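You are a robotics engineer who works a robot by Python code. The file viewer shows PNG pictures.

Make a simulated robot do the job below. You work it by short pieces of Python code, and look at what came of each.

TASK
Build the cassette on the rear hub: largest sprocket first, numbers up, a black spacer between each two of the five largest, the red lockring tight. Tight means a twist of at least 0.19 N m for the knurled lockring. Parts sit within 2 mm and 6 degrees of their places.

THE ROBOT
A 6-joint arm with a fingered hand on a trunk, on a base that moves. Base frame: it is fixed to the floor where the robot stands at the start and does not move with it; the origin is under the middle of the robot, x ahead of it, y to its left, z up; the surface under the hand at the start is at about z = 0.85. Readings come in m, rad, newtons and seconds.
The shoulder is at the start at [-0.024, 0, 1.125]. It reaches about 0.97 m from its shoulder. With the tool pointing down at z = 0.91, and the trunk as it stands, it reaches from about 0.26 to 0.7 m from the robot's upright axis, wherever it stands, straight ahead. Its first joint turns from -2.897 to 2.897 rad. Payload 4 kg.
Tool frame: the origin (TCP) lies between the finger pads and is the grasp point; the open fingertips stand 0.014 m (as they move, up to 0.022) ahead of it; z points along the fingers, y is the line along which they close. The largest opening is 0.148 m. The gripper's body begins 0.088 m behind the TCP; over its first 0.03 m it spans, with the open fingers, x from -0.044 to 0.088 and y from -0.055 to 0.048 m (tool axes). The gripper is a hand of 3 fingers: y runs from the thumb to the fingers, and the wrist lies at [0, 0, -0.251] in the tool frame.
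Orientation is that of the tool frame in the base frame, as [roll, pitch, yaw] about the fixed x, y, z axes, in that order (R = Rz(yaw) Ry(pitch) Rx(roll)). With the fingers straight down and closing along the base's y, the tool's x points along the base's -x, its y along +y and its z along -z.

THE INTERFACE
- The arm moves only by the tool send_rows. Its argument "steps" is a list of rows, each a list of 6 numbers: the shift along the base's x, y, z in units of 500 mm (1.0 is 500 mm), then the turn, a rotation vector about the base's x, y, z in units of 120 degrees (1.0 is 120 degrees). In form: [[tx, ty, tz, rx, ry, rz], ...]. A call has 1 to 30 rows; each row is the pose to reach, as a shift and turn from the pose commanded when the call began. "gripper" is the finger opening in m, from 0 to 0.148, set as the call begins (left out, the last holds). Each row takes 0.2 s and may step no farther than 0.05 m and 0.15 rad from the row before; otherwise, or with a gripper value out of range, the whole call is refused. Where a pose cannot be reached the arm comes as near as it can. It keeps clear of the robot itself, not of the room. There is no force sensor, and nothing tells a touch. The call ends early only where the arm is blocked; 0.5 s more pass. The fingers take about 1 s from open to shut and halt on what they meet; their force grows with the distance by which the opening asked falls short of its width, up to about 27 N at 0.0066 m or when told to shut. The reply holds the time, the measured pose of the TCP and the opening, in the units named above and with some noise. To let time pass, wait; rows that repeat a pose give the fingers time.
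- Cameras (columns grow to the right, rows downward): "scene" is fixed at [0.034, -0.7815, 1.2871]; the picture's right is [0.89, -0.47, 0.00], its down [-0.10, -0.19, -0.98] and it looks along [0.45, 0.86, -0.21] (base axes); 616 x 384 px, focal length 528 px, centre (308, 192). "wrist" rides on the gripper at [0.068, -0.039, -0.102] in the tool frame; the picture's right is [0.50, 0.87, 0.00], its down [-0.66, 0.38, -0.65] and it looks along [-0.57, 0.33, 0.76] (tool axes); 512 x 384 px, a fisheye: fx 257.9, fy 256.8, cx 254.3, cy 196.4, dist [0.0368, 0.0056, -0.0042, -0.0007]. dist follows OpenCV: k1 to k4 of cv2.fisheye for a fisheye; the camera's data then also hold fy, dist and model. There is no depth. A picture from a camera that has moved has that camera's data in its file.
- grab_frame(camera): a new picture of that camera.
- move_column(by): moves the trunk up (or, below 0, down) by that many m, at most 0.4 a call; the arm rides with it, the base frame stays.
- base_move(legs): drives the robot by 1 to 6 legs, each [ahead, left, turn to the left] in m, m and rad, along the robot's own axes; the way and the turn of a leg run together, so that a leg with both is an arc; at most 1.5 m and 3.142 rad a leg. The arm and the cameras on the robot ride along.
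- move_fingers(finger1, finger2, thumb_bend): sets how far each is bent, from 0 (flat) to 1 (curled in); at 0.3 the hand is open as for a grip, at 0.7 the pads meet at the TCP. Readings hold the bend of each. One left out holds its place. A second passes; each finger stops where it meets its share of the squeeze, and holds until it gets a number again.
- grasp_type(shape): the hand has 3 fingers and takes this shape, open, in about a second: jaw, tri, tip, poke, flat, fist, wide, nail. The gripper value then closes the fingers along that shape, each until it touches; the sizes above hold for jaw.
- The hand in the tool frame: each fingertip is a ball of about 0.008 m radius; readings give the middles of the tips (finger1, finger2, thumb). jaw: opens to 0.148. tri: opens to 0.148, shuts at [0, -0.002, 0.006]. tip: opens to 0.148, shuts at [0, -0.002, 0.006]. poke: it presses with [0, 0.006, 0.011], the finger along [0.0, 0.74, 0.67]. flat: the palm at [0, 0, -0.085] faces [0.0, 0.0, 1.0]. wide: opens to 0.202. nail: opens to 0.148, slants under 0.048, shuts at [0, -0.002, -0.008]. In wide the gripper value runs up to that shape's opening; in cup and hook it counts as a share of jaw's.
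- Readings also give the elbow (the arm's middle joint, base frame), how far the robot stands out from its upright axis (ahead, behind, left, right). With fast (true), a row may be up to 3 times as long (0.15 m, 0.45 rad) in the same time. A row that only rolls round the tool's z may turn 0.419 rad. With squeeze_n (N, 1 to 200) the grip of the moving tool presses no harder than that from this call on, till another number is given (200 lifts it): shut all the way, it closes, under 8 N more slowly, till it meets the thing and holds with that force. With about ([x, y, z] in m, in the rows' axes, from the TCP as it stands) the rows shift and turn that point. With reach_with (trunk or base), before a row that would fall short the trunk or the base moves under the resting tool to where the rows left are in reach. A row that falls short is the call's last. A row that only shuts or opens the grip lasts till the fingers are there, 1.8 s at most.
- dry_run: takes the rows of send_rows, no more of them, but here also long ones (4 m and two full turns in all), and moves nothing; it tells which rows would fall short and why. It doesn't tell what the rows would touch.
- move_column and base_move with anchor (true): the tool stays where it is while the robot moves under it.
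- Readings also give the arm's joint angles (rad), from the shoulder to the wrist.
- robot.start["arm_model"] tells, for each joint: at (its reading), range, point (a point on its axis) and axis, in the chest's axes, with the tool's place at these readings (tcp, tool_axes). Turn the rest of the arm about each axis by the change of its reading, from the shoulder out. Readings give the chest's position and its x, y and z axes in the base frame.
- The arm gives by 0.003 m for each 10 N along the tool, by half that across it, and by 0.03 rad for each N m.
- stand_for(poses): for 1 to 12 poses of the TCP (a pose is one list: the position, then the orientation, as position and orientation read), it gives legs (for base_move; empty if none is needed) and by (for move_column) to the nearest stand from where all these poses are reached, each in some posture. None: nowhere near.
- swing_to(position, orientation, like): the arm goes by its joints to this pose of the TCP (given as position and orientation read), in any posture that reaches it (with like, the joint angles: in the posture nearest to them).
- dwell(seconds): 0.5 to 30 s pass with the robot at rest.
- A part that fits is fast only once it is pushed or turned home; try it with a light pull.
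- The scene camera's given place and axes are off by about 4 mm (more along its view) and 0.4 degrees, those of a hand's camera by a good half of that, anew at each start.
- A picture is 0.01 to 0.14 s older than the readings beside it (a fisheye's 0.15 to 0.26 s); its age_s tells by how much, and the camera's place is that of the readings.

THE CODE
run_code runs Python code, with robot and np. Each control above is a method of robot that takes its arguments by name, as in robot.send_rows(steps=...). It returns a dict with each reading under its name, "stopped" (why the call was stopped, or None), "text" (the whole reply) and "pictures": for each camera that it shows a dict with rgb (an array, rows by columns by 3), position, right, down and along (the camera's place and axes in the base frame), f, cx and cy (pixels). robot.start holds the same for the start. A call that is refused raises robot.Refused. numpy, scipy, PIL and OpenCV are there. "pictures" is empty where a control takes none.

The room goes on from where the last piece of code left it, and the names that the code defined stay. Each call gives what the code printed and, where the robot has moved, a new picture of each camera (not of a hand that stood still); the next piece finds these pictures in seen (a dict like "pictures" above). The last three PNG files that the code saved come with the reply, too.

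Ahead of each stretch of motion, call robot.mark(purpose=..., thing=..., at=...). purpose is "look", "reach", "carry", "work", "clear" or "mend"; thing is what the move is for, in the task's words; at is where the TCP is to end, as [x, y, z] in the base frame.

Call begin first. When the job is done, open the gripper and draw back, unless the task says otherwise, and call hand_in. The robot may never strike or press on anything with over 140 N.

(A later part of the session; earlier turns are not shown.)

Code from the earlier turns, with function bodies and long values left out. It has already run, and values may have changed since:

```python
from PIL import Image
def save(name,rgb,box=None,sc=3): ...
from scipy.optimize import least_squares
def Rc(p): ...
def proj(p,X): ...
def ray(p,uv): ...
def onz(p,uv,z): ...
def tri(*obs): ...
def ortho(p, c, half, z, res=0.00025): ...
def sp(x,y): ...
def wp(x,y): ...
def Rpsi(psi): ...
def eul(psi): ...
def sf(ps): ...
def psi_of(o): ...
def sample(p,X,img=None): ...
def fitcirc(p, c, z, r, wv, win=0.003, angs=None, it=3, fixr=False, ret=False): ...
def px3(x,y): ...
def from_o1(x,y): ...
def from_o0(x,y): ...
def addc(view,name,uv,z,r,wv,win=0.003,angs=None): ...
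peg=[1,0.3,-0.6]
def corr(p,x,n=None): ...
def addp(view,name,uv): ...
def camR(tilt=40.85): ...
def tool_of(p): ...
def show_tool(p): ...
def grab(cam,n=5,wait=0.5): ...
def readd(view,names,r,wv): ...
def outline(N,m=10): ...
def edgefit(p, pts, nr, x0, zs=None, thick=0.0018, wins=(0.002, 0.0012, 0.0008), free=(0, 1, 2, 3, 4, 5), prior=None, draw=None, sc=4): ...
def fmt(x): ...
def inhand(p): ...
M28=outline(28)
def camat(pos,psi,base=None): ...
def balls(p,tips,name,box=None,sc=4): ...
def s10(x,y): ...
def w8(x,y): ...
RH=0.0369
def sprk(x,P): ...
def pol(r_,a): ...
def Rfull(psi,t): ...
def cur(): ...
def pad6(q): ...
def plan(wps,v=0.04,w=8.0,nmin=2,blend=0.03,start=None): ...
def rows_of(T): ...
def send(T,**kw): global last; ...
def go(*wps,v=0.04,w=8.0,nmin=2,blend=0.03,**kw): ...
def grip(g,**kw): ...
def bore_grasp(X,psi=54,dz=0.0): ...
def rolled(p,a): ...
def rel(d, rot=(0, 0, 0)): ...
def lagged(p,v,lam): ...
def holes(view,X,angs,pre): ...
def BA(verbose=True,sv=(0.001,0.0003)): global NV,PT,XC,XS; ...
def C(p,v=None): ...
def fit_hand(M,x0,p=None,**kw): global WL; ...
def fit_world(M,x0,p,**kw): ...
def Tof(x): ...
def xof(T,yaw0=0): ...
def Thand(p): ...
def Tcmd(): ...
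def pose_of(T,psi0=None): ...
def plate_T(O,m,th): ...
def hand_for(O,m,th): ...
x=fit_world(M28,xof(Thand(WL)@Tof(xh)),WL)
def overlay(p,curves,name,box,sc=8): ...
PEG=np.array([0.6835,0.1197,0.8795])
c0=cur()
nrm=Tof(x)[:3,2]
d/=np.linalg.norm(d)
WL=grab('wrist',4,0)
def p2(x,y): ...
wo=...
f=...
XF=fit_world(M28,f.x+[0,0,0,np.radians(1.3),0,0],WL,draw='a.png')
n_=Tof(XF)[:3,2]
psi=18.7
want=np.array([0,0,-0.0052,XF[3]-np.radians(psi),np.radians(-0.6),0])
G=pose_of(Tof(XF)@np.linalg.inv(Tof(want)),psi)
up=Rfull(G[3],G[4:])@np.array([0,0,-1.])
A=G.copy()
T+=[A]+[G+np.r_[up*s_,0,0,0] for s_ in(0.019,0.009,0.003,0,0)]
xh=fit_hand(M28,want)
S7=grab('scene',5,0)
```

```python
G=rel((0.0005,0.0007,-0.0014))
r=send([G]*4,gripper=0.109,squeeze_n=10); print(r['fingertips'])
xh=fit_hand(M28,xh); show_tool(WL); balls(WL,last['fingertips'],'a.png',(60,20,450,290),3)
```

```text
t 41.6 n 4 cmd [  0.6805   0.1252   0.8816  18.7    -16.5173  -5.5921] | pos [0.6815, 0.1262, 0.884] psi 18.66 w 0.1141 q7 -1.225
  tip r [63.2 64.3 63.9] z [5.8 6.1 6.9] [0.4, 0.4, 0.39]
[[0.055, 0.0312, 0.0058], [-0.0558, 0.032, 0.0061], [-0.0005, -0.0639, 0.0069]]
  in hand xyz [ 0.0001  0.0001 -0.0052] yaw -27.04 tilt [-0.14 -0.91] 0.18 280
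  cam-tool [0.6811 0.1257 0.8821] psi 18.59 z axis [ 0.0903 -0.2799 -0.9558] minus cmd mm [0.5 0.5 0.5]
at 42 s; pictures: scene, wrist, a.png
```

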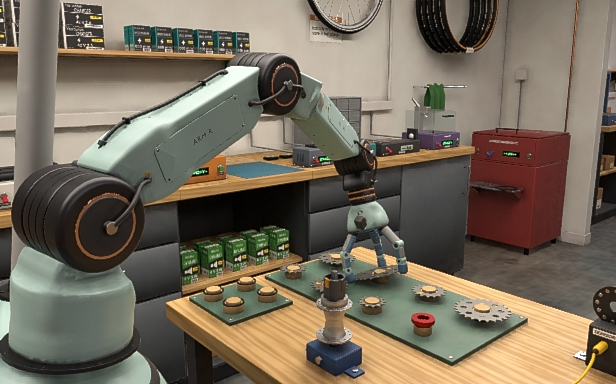

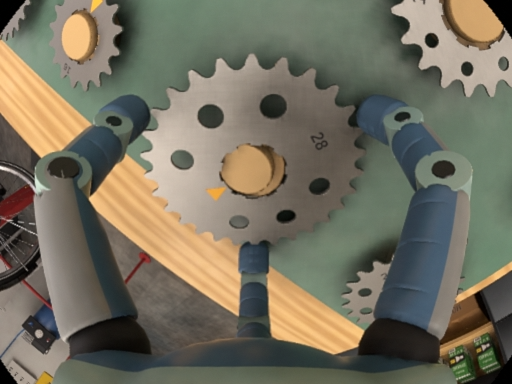

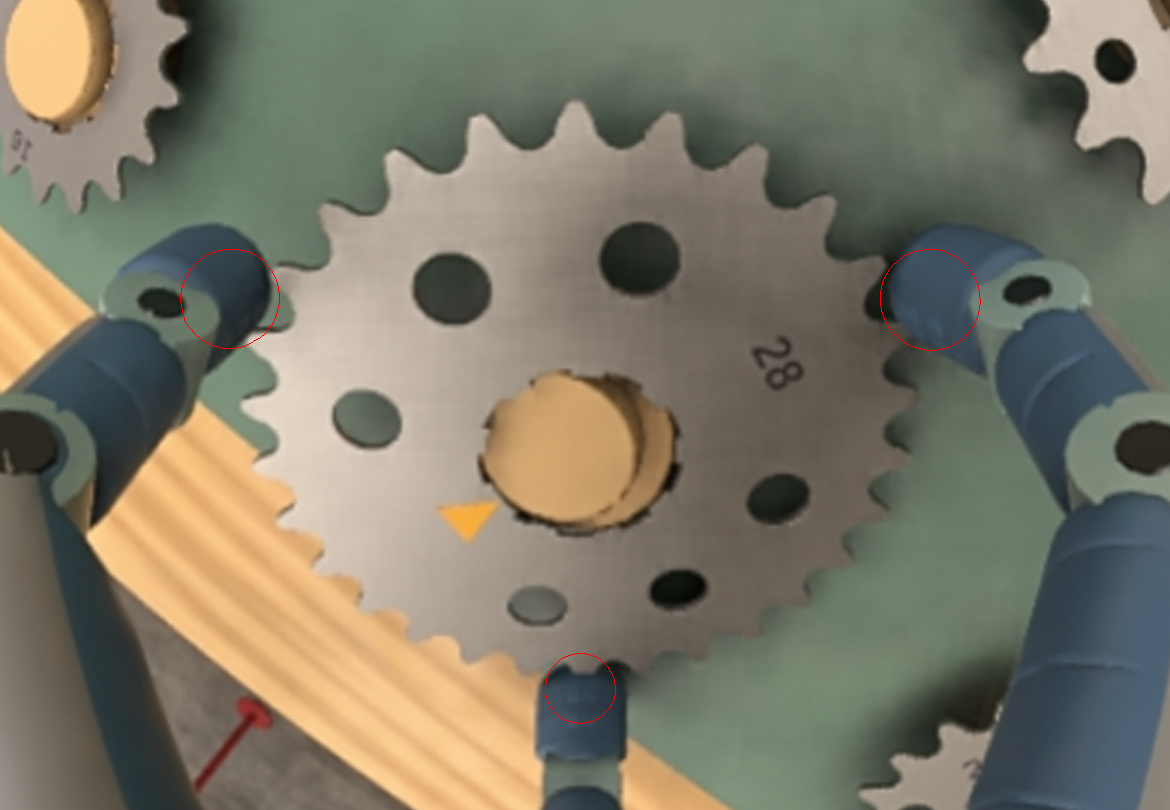

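```python
T=[rel((0,0,s_)) for s_ in(0.002,0.005,0.008,0.008,0.008)]
r=send(T); print(r['fingertips'])
xh=fit_hand(M28,xh); show_tool(WL); balls(WL,last['fingertips'],'a.png',(60,20,450,290),3)
```

```text
t 43.1 n 5 cmd [  0.6798   0.1275   0.8893  18.7    -16.5173  -5.5921] | pos [0.6803, 0.1273, 0.89] psi 18.48 w 0.1092 q7 -1.222
  tip r [62.6 62.8 62.2] z [5.3 5.9 5.7] [0.4, 0.4, 0.41]
[[0.0536, 0.0324, 0.0053], [-0.0543, 0.0316, 0.0059], [-0.0002, -0.0622, 0.0057]]
  in hand xyz [-0.0009 -0.0005 -0.0037] yaw -28.85 tilt [-0.36 -5.16] 0.45 294
  cam-tool [0.6788 0.1276 0.8893] psi 18.48 z axis [ 0.0906 -0.2865 -0.9538] minus cmd mm [-1.   0.1 -0. ]
at 43 s; pictures: scene, wrist, a.png
```

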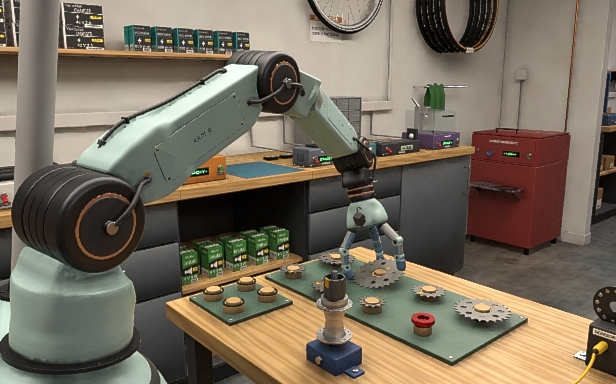

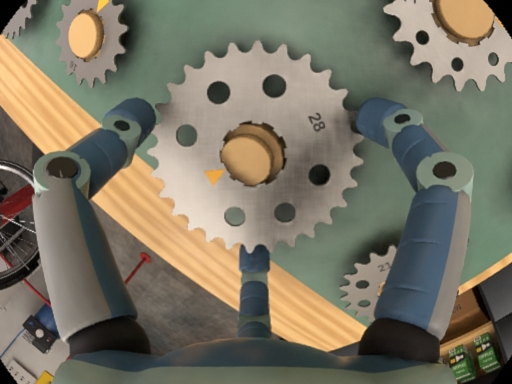

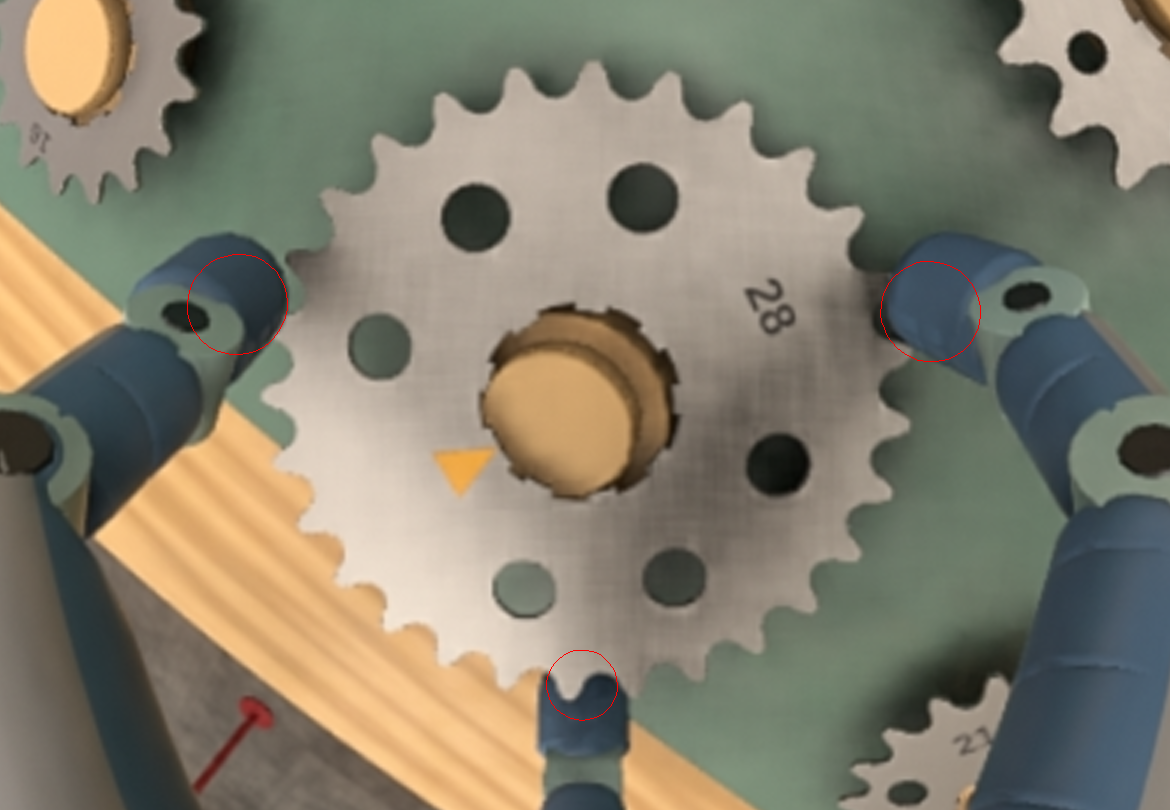

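```python
def p3b(x,y): return np.array([60+(x+.5)/3-.5,20+(y+.5)/3-.5])
wo=[(pol(0,0),p3b(580,400)),(pol(0.0236,0),p3b(463,468)),(pol(RH,45),p3b(524,588)),(pol(RH,90),p3b(675,577)),(pol(RH,135),p3b(778,464)),(pol(RH,-45),p3b(380,346)),(pol(RH,-90),p3b(476,217)),(pol(RH,-135),p3b(643,198))]
f=least_squares(lambda x:np.ravel([proj(C(WL),sprk(x,P))-u for P,u in wo]),XF,x_scale=[.01,.01,.01,.1,.1,.1]); print(fmt(f.x),f.fun.round(1))
XF=fit_world(M28,f.x+[0,0,0,np.radians(1.3),0,0],WL,draw='a.png')
n_=Tof(XF)[:3,2]; print('down dir',np.degrees(np.arctan2(n_[1],n_[0])),'tilt',np.degrees(np.arccos(n_[2])),'low edge',XF[2]-0.0018-0.0567*np.sin(np.arccos(n_[2])))
xh=xof(np.linalg.inv(Thand(WL))@Tof(XF)); print(fmt(xh))
for a_ in(150,30,270): print(a_, sprk(xh,pol(0.057,a_-np.degrees(xh[3]))).round(4))
S7=grab('scene',5,0); save('b.png',S7['rgb'],(325,215,455,325),10)
```

```text
xyz [0.6759 0.1189 0.8772] yaw -9.66 tilt [  2.04 -18.58] [-0.   0.9  0.5 -1.1  0.1  0.5 -0.1 -0.1 -0.1 -0.1 -0.3 -0.  -0.  -0.1
 -0.1 -0. ]
  world xyz [0.6756 0.1189 0.8783] yaw -8.17 tilt [  2.22 -17.23] 0.19 308
down dir -172.6696969663245 tilt 17.36986949630692 low edge 0.859548401242919
xyz [-0.0058 -0.0036 -0.0127] yaw -29.33 tilt [ 13.59 -17.49]
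150 [-0.0539  0.0259 -0.0208]
30 [0.0403 0.0224 0.0086]
270 [-0.0037 -0.059  -0.0259]
at 43 s; pictures: a.png, b.png
```

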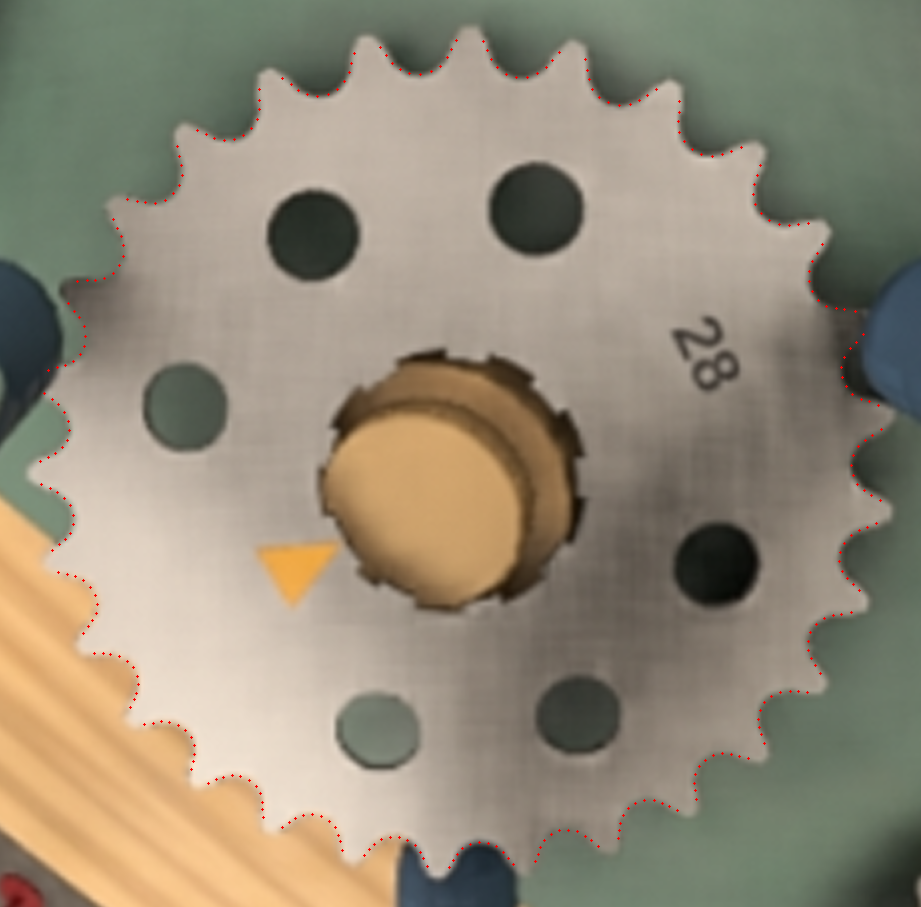

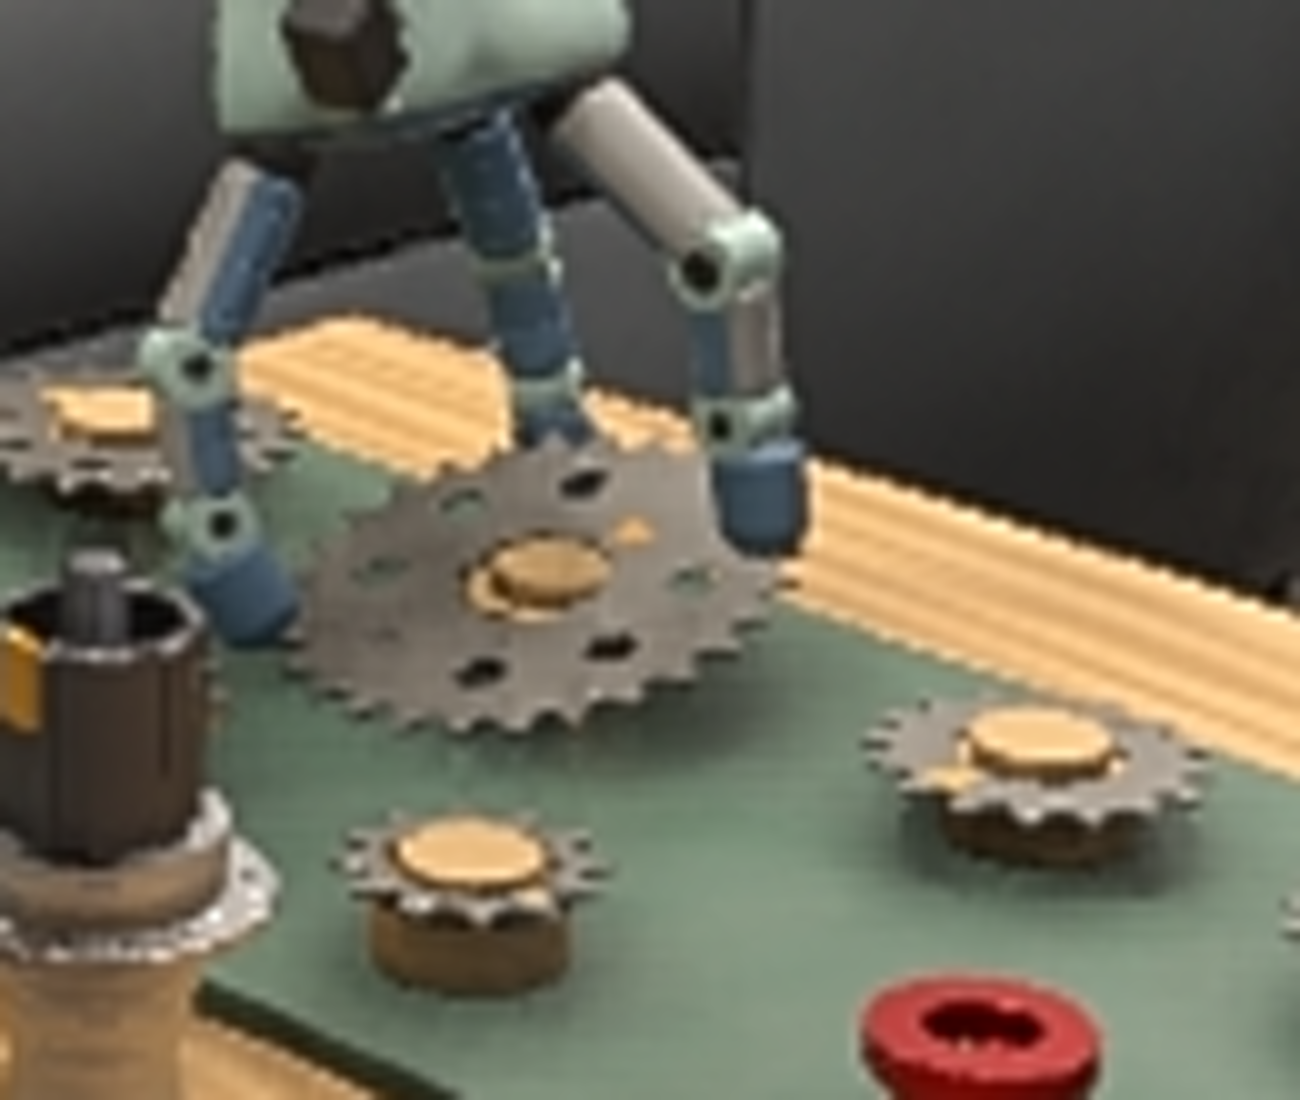

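```python
PEG=np.array([0.6834,0.1193,0.880])
lo=np.radians(187); th=17.3; tv=np.array([-np.sin(lo),np.cos(lo)])*th
nn=Rfull(-23,tv)@np.array([0,0,-1.]); print(nn)
GP=np.r_[np.array([PEG[0],PEG[1],0.8795])+0.0058*nn-[0.0005,0,0],-23,tv]
A=GP+[0,0,0.028,0,0,0]
r=send(list(plan([rel((0,0,0.026)),A],v=0.02,w=8,blend=0.012))+[A],gripper=0.134)
r=robot.move_fingers(finger2=0.548); last=r; print(r['fingertips'],r['bend'])
WL=grab('wrist',4,0); XF=fit_world(M28,XF,WL); show_tool(WL); balls(WL,last['fingertips'],'a.png',(60,0,450,290),3)
```

```text
[-0.29515829 -0.03624088  0.9547608 ]
t 45.1 n 10 cmd [  0.6812   0.1191   0.913  -23.       2.1083 -17.171 ] | pos [0.6814, 0.1181, 0.9131] psi -23.98 w 0.1337 q7 -0.648
  tip r [75.9 75.  74.3] z [5.7 6.1 5.9] [0.34, 0.34, 0.34]
[[0.0657, 0.0381, 0.0057], [-0.0422, 0.0246, 0.0088], [0.0007, -0.0743, 0.0059]] [0.34, 0.47, 0.35]
  world xyz [0.6775 0.1191 0.8792] yaw -8.19 tilt [  1.97 -17.07] 0.14 308
  cam-tool [0.682  0.119  0.9133] psi -23.91 z axis [ 0.2947  0.0361 -0.9549] minus cmd mm [ 0.8 -0.1  0.3]
at 46 s; pictures: scene, wrist, a.png
```

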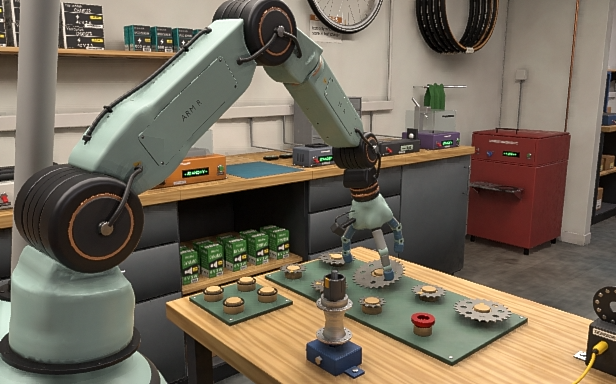

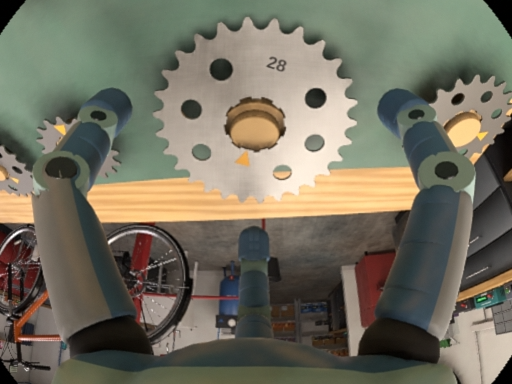

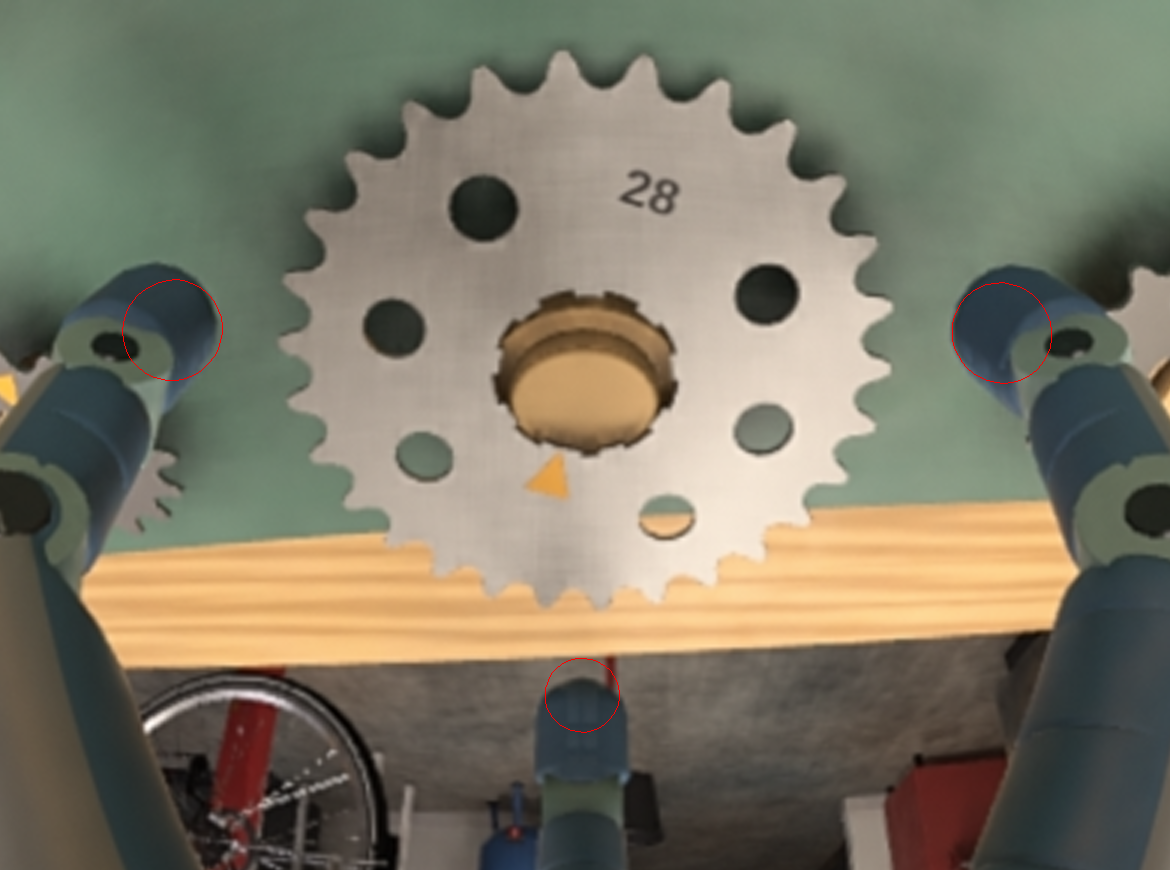

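```python
r=send([GP+[0,0,s_,0,0,0] for s_ in(0.024,0.019,0.015)])
if np.hypot(*r['fingertips'][1][:2])<0.042:
    r=send([GP+[0,0,s_,0,0,0] for s_ in(0.011,0.008,0.005,0.0025,0.001,0.001,0.001)])
print(r['fingertips'])
WL=grab('wrist',4,0); show_tool(WL); balls(WL,last['fingertips'],'a.png',(60,0,450,290),3)
def search(M,x0,p,alts):
    best=None
    for d in alts:
        x,e,n=edgefit(C(p),*M,np.array(x0)+d,wins=(0.004,0.003,0.002,0.0012,0.0008))
        if best is None or e<best[1]: best=(x,e,n)
    print('  world',fmt(best[0]),round(best[1],2),best[2]); return best[0]
XF=search(M28,[0.6765,0.119,0.882,XF[3],0,0],WL,[np.array([dx,0,0,0,0,np.radians(t_)]) for dx in(-0.002,0.002) for t_ in(-12,-8,-4,0,4)])
S7=grab('scene',5,0); save('b.png',S7['rgb'],(325,215,455,325),10)
```

```text
t 47.4 n 3 cmd [  0.6812   0.1191   0.9    -23.       2.1083 -17.171 ] | pos [0.683, 0.1189, 0.9006] psi -23.87 w 0.1149 q7 -0.644
  tip r [75.9 38.2 74.3] z [5.7 6.3 5.9] [0.34, 0.54, 0.36]
t 49.0 n 7 cmd [  0.6812   0.1191   0.886  -23.       2.1083 -17.171 ] | pos [0.6816, 0.1195, 0.8868] psi -23.87 w 0.1149 q7 -0.628
  tip r [75.9 37.3 74.3] z [5.7 5.8 5.9] [0.34, 0.54, 0.36]
[[0.0657, 0.0381, 0.0057], [-0.0322, 0.0188, 0.0058], [0.0007, -0.0743, 0.0059]]
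  cam-tool [0.6821 0.1189 0.8853] psi -23.92 z axis [ 0.2938  0.0355 -0.9552] minus cmd mm [ 0.9 -0.2 -0.7]
  world xyz [0.6788 0.1189 0.8807] yaw -8.73 tilt [-0.2  -2.38] 0.24 264
at 49 s; pictures: scene, wrist, a.png, b.png
```

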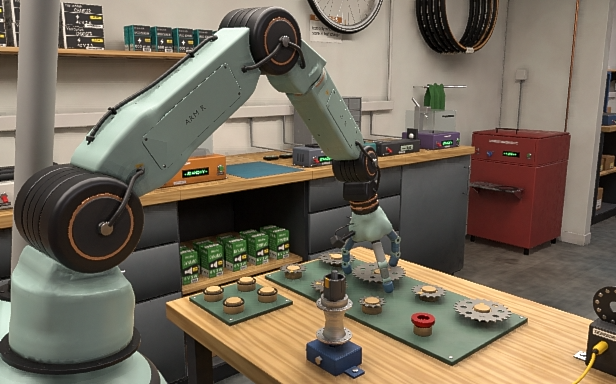

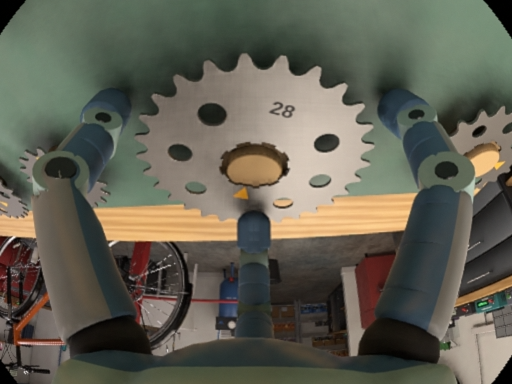

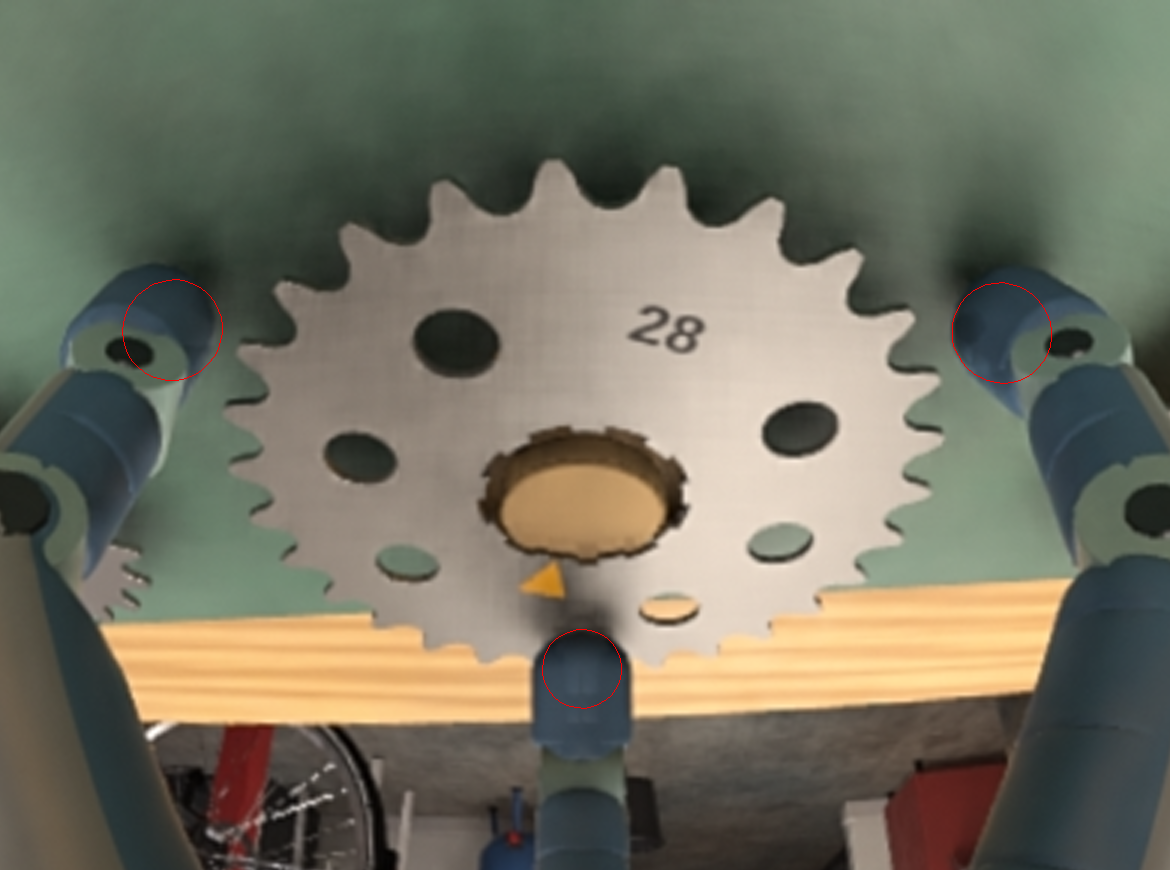

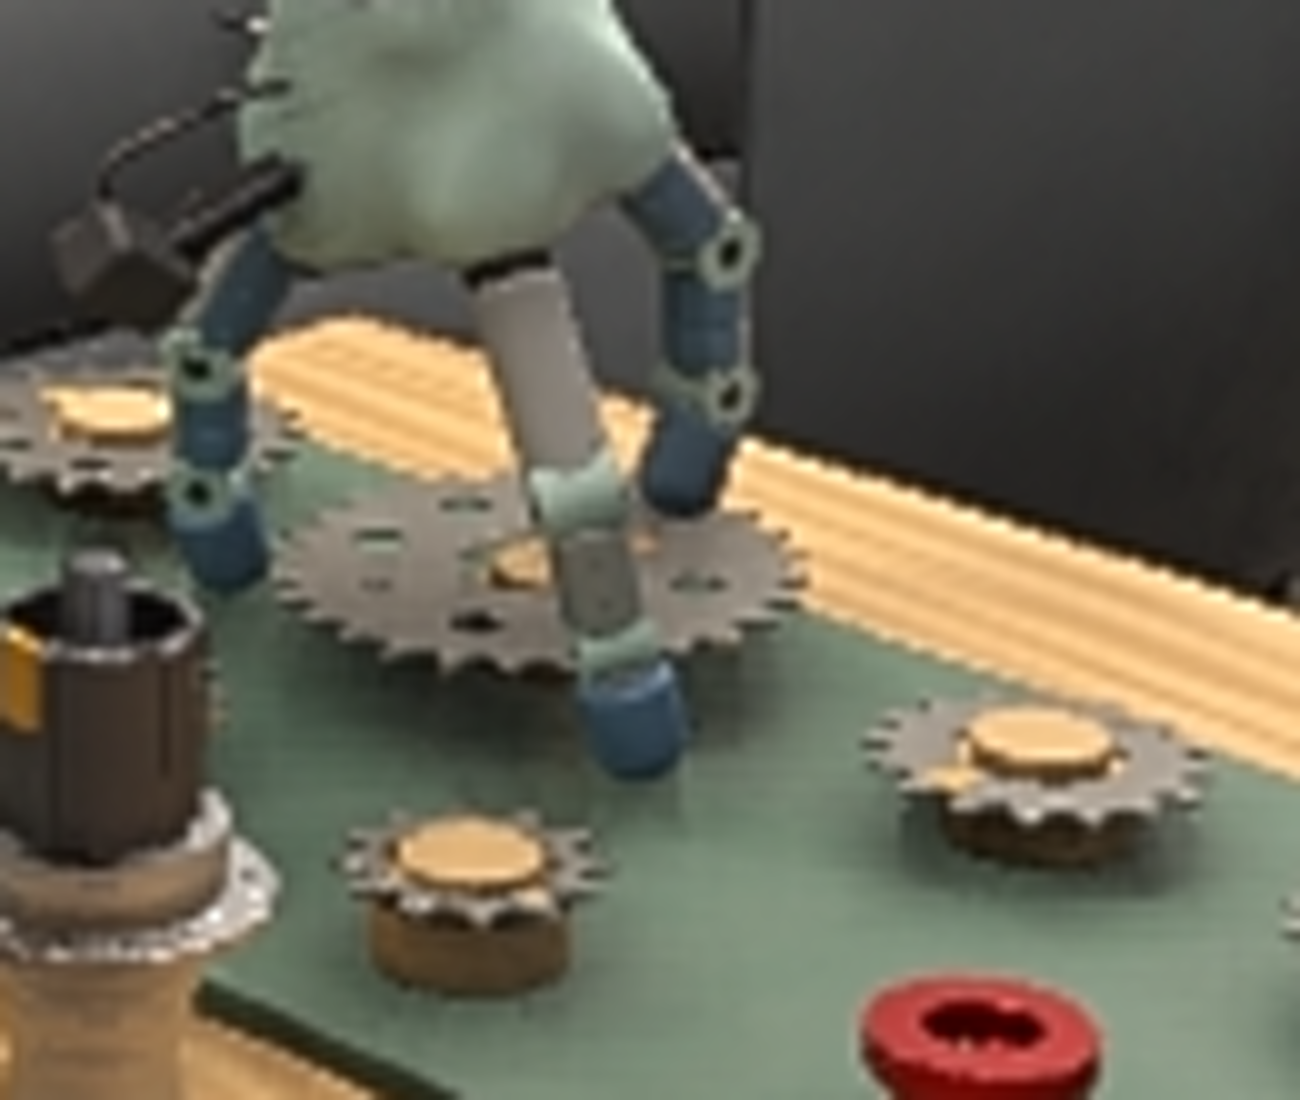

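```python
r=robot.move_fingers(finger1=0.405,thumb_bend=0.405); print(r['t'],r['fingertips'],r['bend'])
r=send([cur()]*2); print(r['fingertips'])
WL=grab('wrist',4,0); show_tool(WL); balls(WL,last['fingertips'],'a.png',(60,0,450,290),3)
XF=search(M28,[0.683,0.119,0.878,XF[3],0,0],WL,[np.array([dx,0,dz,0,0,np.radians(t_)]) for dx in(-0.002,0.002) for t_ in(-4,0,4) for dz in(-0.001,0.003)])
S7=grab('scene',5,0); save('b.png',S7['rgb'],(325,215,455,325),10)
```

```text
50.3 [[0.0559, 0.0314, 0.0067], [-0.0325, 0.0191, 0.0061], [0.0, -0.0648, 0.0065]] [0.4, 0.54, 0.43]
t 51.2 n 2 cmd [  0.6812   0.1191   0.886  -23.       2.1083 -17.171 ] | pos [0.6817, 0.1195, 0.8866] psi -23.87 w 0.097 q7 -0.628
  tip r [63.6 37.7 64.9] z [5.9 6.1 6.6] [0.4, 0.54, 0.41]
[[0.0547, 0.0325, 0.0059], [-0.0325, 0.0191, 0.0061], [0.0002, -0.0649, 0.0066]]
  cam-tool [0.6822 0.119  0.8851] psi -23.9 z axis [ 0.2932  0.0352 -0.9554] minus cmd mm [ 1.1 -0.1 -0.9]
  world xyz [0.6868 0.1192 0.876 ] yaw -13.88 tilt [0.09 1.34] 0.21 266
at 51 s; pictures: scene, wrist, a.png, b.png
```

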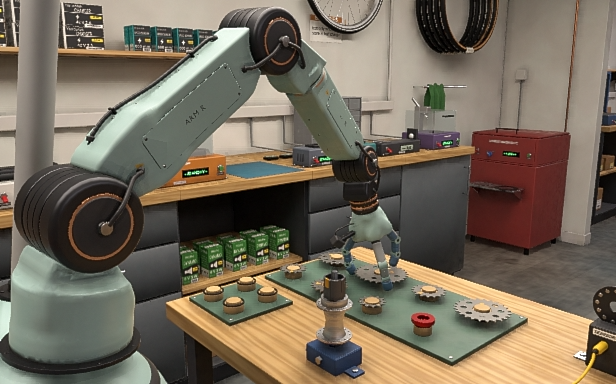

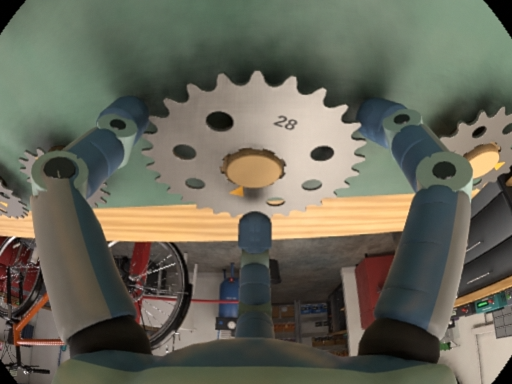

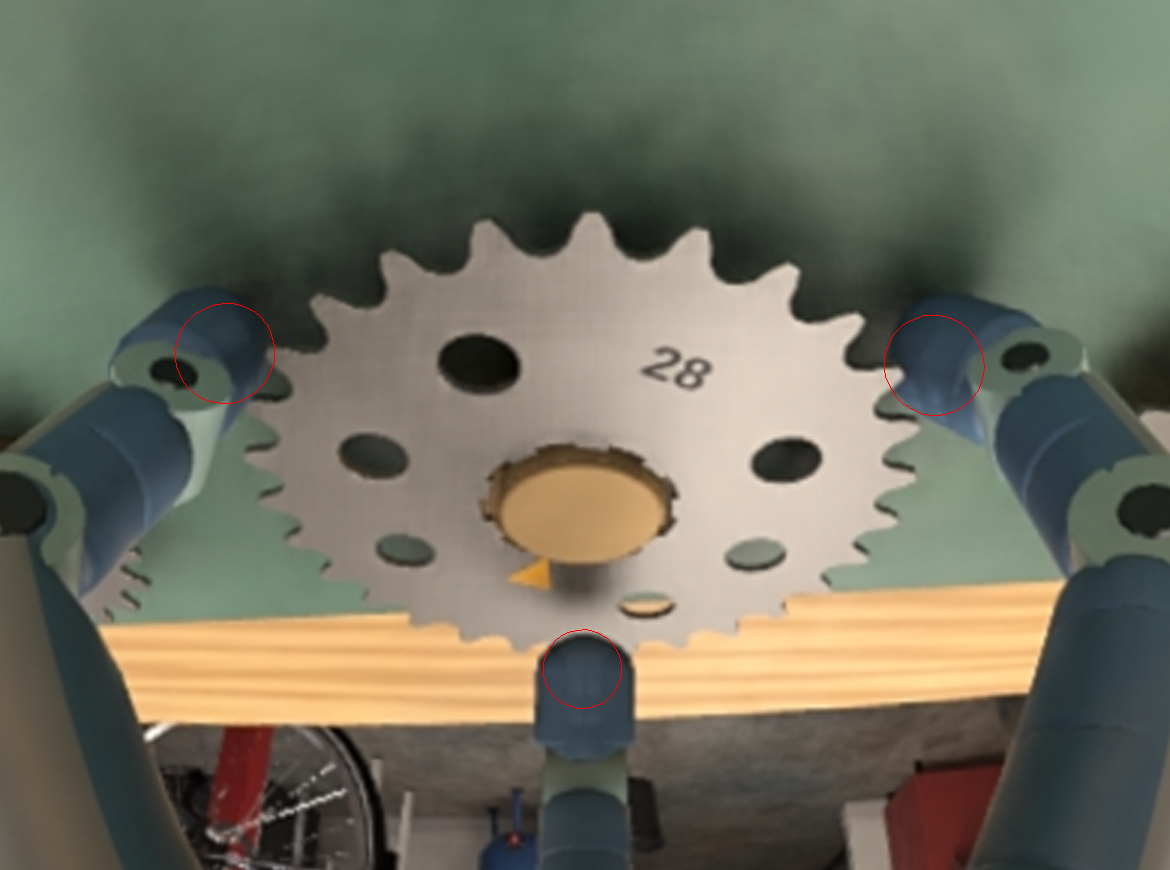

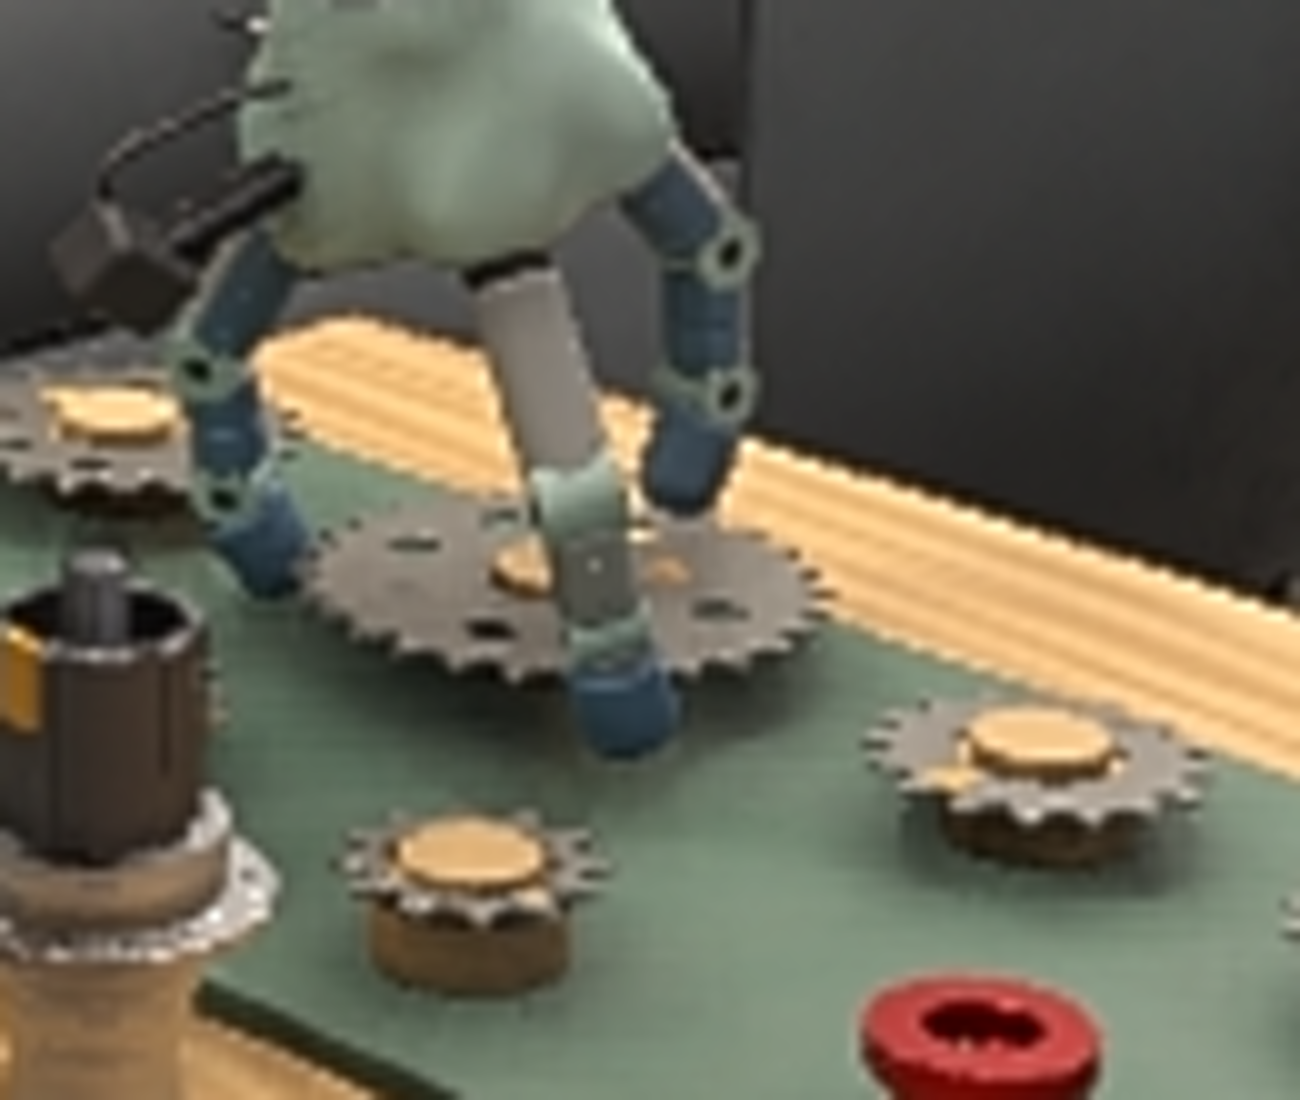

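```python
r=robot.move_fingers(finger1=0.345,thumb_bend=0.345); print(r['t'],r['fingertips'])
c0=cur()
r=send([c0+[0,0,0.004,0,0,1],c0+[0.001,0,0.010,0,-0.3,3]])
G=np.array([0.6845,0.1193,0.8745,-23,0,0])
T=[c0+[0.001,0,0.013,0,-0.5,5],c0+[0.002,0,0.014,0,-0.9,8],c0+[0.003,0,0.013,0,-1.4,12]]+[G+[0,0,s_,0,0,t_] for s_,t_ in((0.02,-2),(0.012,0),(0.005,0),(0.001,0),(0,0),(0,0))]
r=send(T,gripper=0.132)
WL=grab('wrist',4,0); show_tool(WL); XF=fit_world(M28,XF*[1,1,1,1,0,0],WL); xh=fit_hand(M28,xof(np.linalg.inv(Thand(WL))@Tof(XF)),WL)
balls(WL,last['fingertips'],'a.png',(60,0,450,290),3)
```

```text
52.5 [[0.0651, 0.0365, 0.0067], [-0.0325, 0.0191, 0.0061], [-0.0009, -0.0759, 0.0063]]
t 53.4 n 2 cmd [  0.6822   0.1191   0.896  -23.       1.8083 -14.171 ] | pos [0.6822, 0.1171, 0.896] psi -23.47 w 0.1173 q7 -0.691
  tip r [74.6 37.7 78. ] z [6.7 6.1 5.9] [0.34, 0.54, 0.35]
t 55.2 n 9 cmd [  0.6845   0.1193   0.8745 -23.       0.       0.    ] | pos [0.6852, 0.1195, 0.8743] psi -22.95 w 0.1306 q7 -0.82
  tip r [74.4 72.3 73.5] z [6.5 6.3 5.8] [0.34, 0.35, 0.35]
  cam-tool [0.6855 0.12   0.8739] psi -23.08 z axis [-0.0028  0.0021 -1.    ] minus cmd mm [ 1.   0.7 -0.6]
  world xyz [0.6859 0.1205 0.8759] yaw -13.79 tilt [-0.16  0.25] 0.18 308
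  in hand xyz [0.0002 0.0006 0.002 ] yaw 9.30 tilt [-0.3  -0.03] 0.18 308
at 55 s; pictures: scene, wrist, a.png
```

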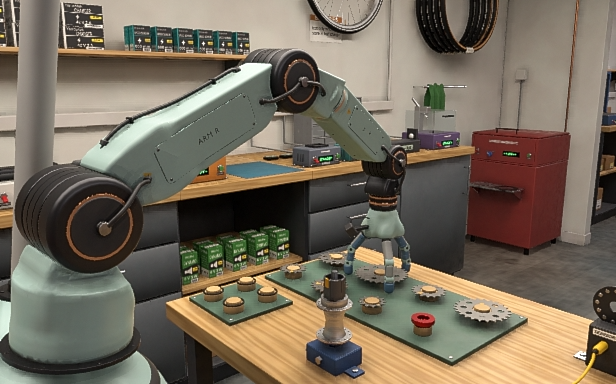

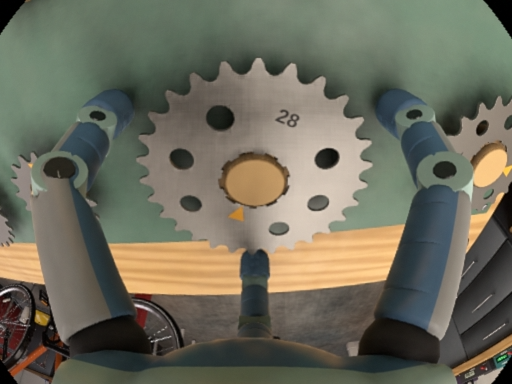

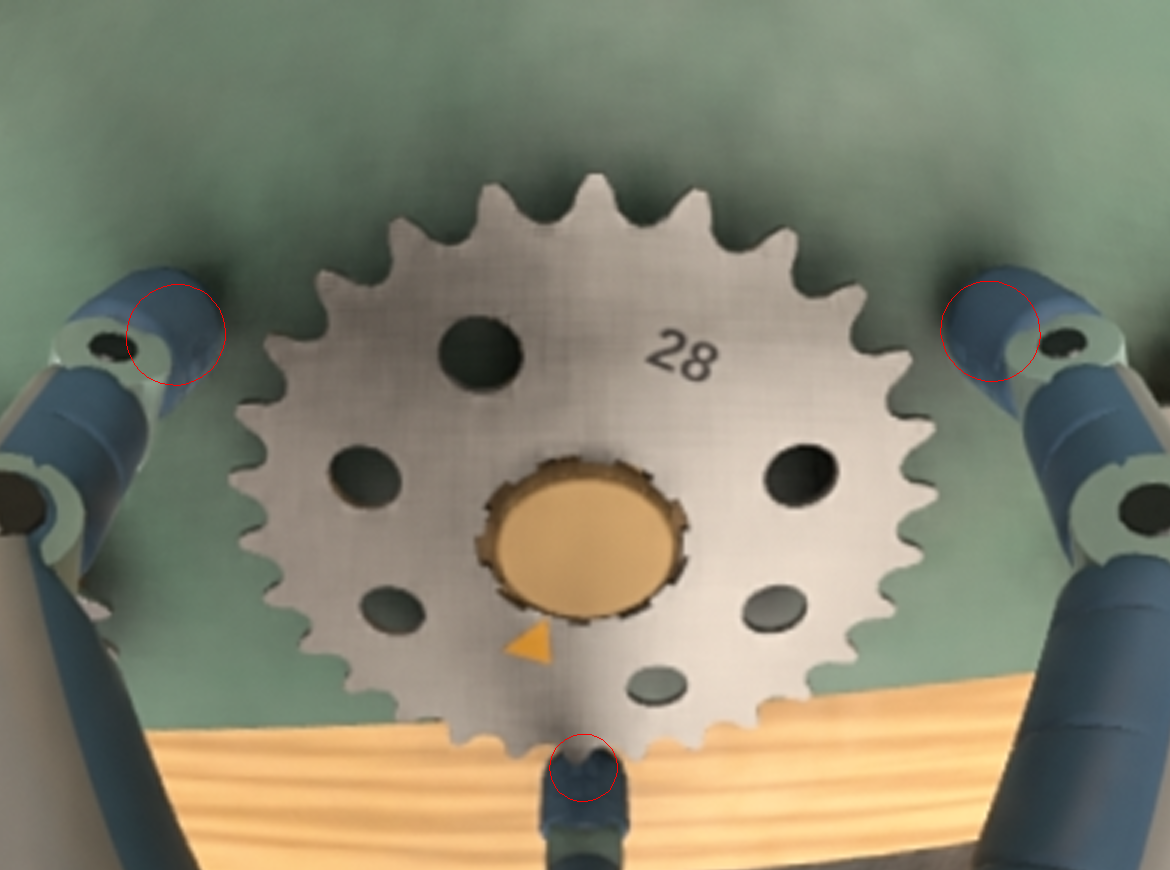

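```python
r=send([cur()]*4,gripper=0.108,squeeze_n=8); print(r['fingertips'])
xh=fit_hand(M28,xh,draw='b.png'); show_tool(WL); balls(WL,last['fingertips'],'a.png',(60,20,450,290),3)
```

```text
t 57.1 n 4 cmd [  0.6845   0.1193   0.8745 -23.       0.       0.    ] | pos [0.6853, 0.1195, 0.8742] psi -22.95 w 0.1101 q7 -0.822
  tip r [61.8 62.4 63.5] z [6.5 6.1 6.6] [0.41, 0.41, 0.41]
[[0.0532, 0.0314, 0.0065], [-0.0541, 0.0311, 0.0061], [0.0002, -0.0635, 0.0066]]
  in hand xyz [-0.0008  0.001   0.0039] yaw 9.85 tilt [ 1.7  -0.04] 0.18 305
  cam-tool [0.6856 0.12   0.8739] psi -23.07 z axis [-0.0031  0.0033 -1.    ] minus cmd mm [ 1.1  0.7 -0.6]
at 57 s; pictures: scene, wrist, b.png, a.png
```

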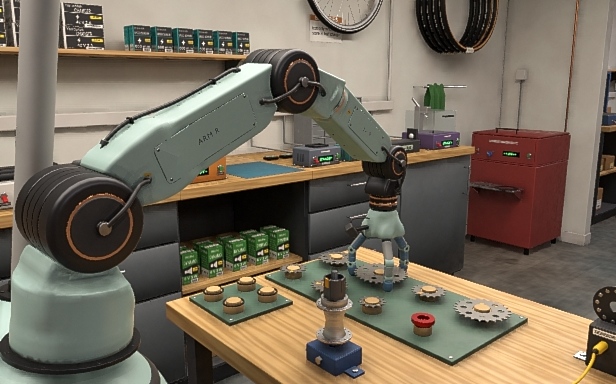

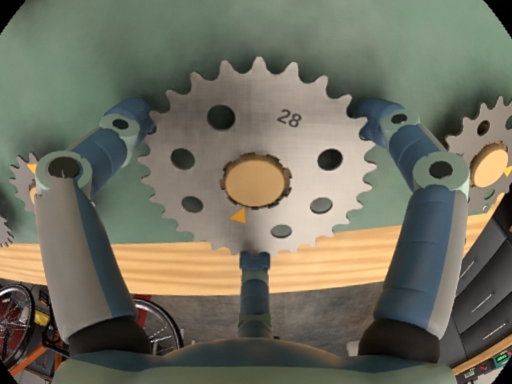

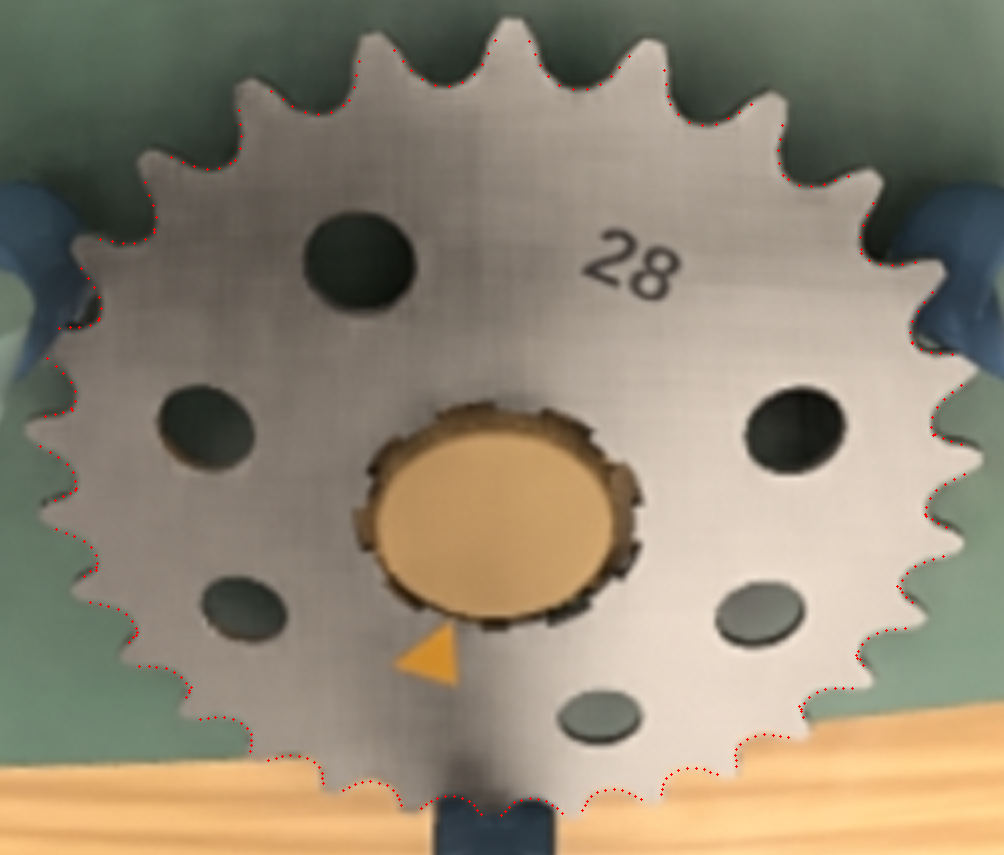

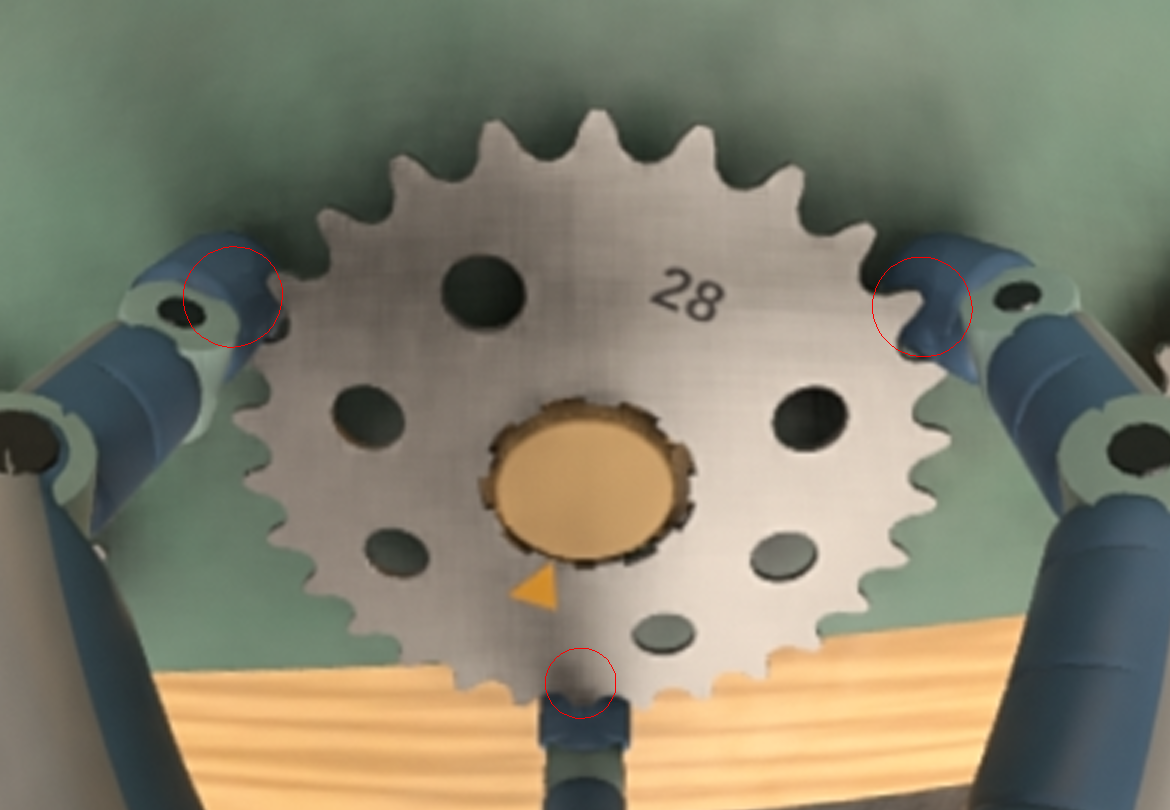

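```python
robot.mark(purpose='carry',thing='largest sprocket (28)',at=[0.425,-0.119,0.96])
c0=cur()
r=send([c0+[0,0,s_,0,0,0] for s_ in(0.002,0.005,0.008,0.010,0.010,0.010)]); print(r['fingertips'])
xh=fit_hand(M28,xh); show_tool(WL); balls(WL,last['fingertips'],'a.png',(60,20,450,290),3)
```

```text
t 58.5 n 6 cmd [  0.6845   0.1193   0.8845 -23.       0.       0.    ] | pos [0.6857, 0.1178, 0.8864] psi -22.95 w 0.1058 q7 -0.822
  tip r [61.8 61.  61.6] z [6.5 5.4 6.1] [0.41, 0.41, 0.42]
[[0.0532, 0.0314, 0.0065], [-0.053, 0.0303, 0.0054], [0.0002, -0.0616, 0.0061]]
  in hand xyz [-0.0005  0.0009  0.0023] yaw 5.34 tilt [-2.94 -1.95] 0.42 269
  cam-tool [0.6851 0.1177 0.8848] psi -23.04 z axis [-0.0016  0.003  -1.    ] minus cmd mm [ 0.6 -1.6  0.3]
at 59 s; pictures: scene, wrist, a.png
```

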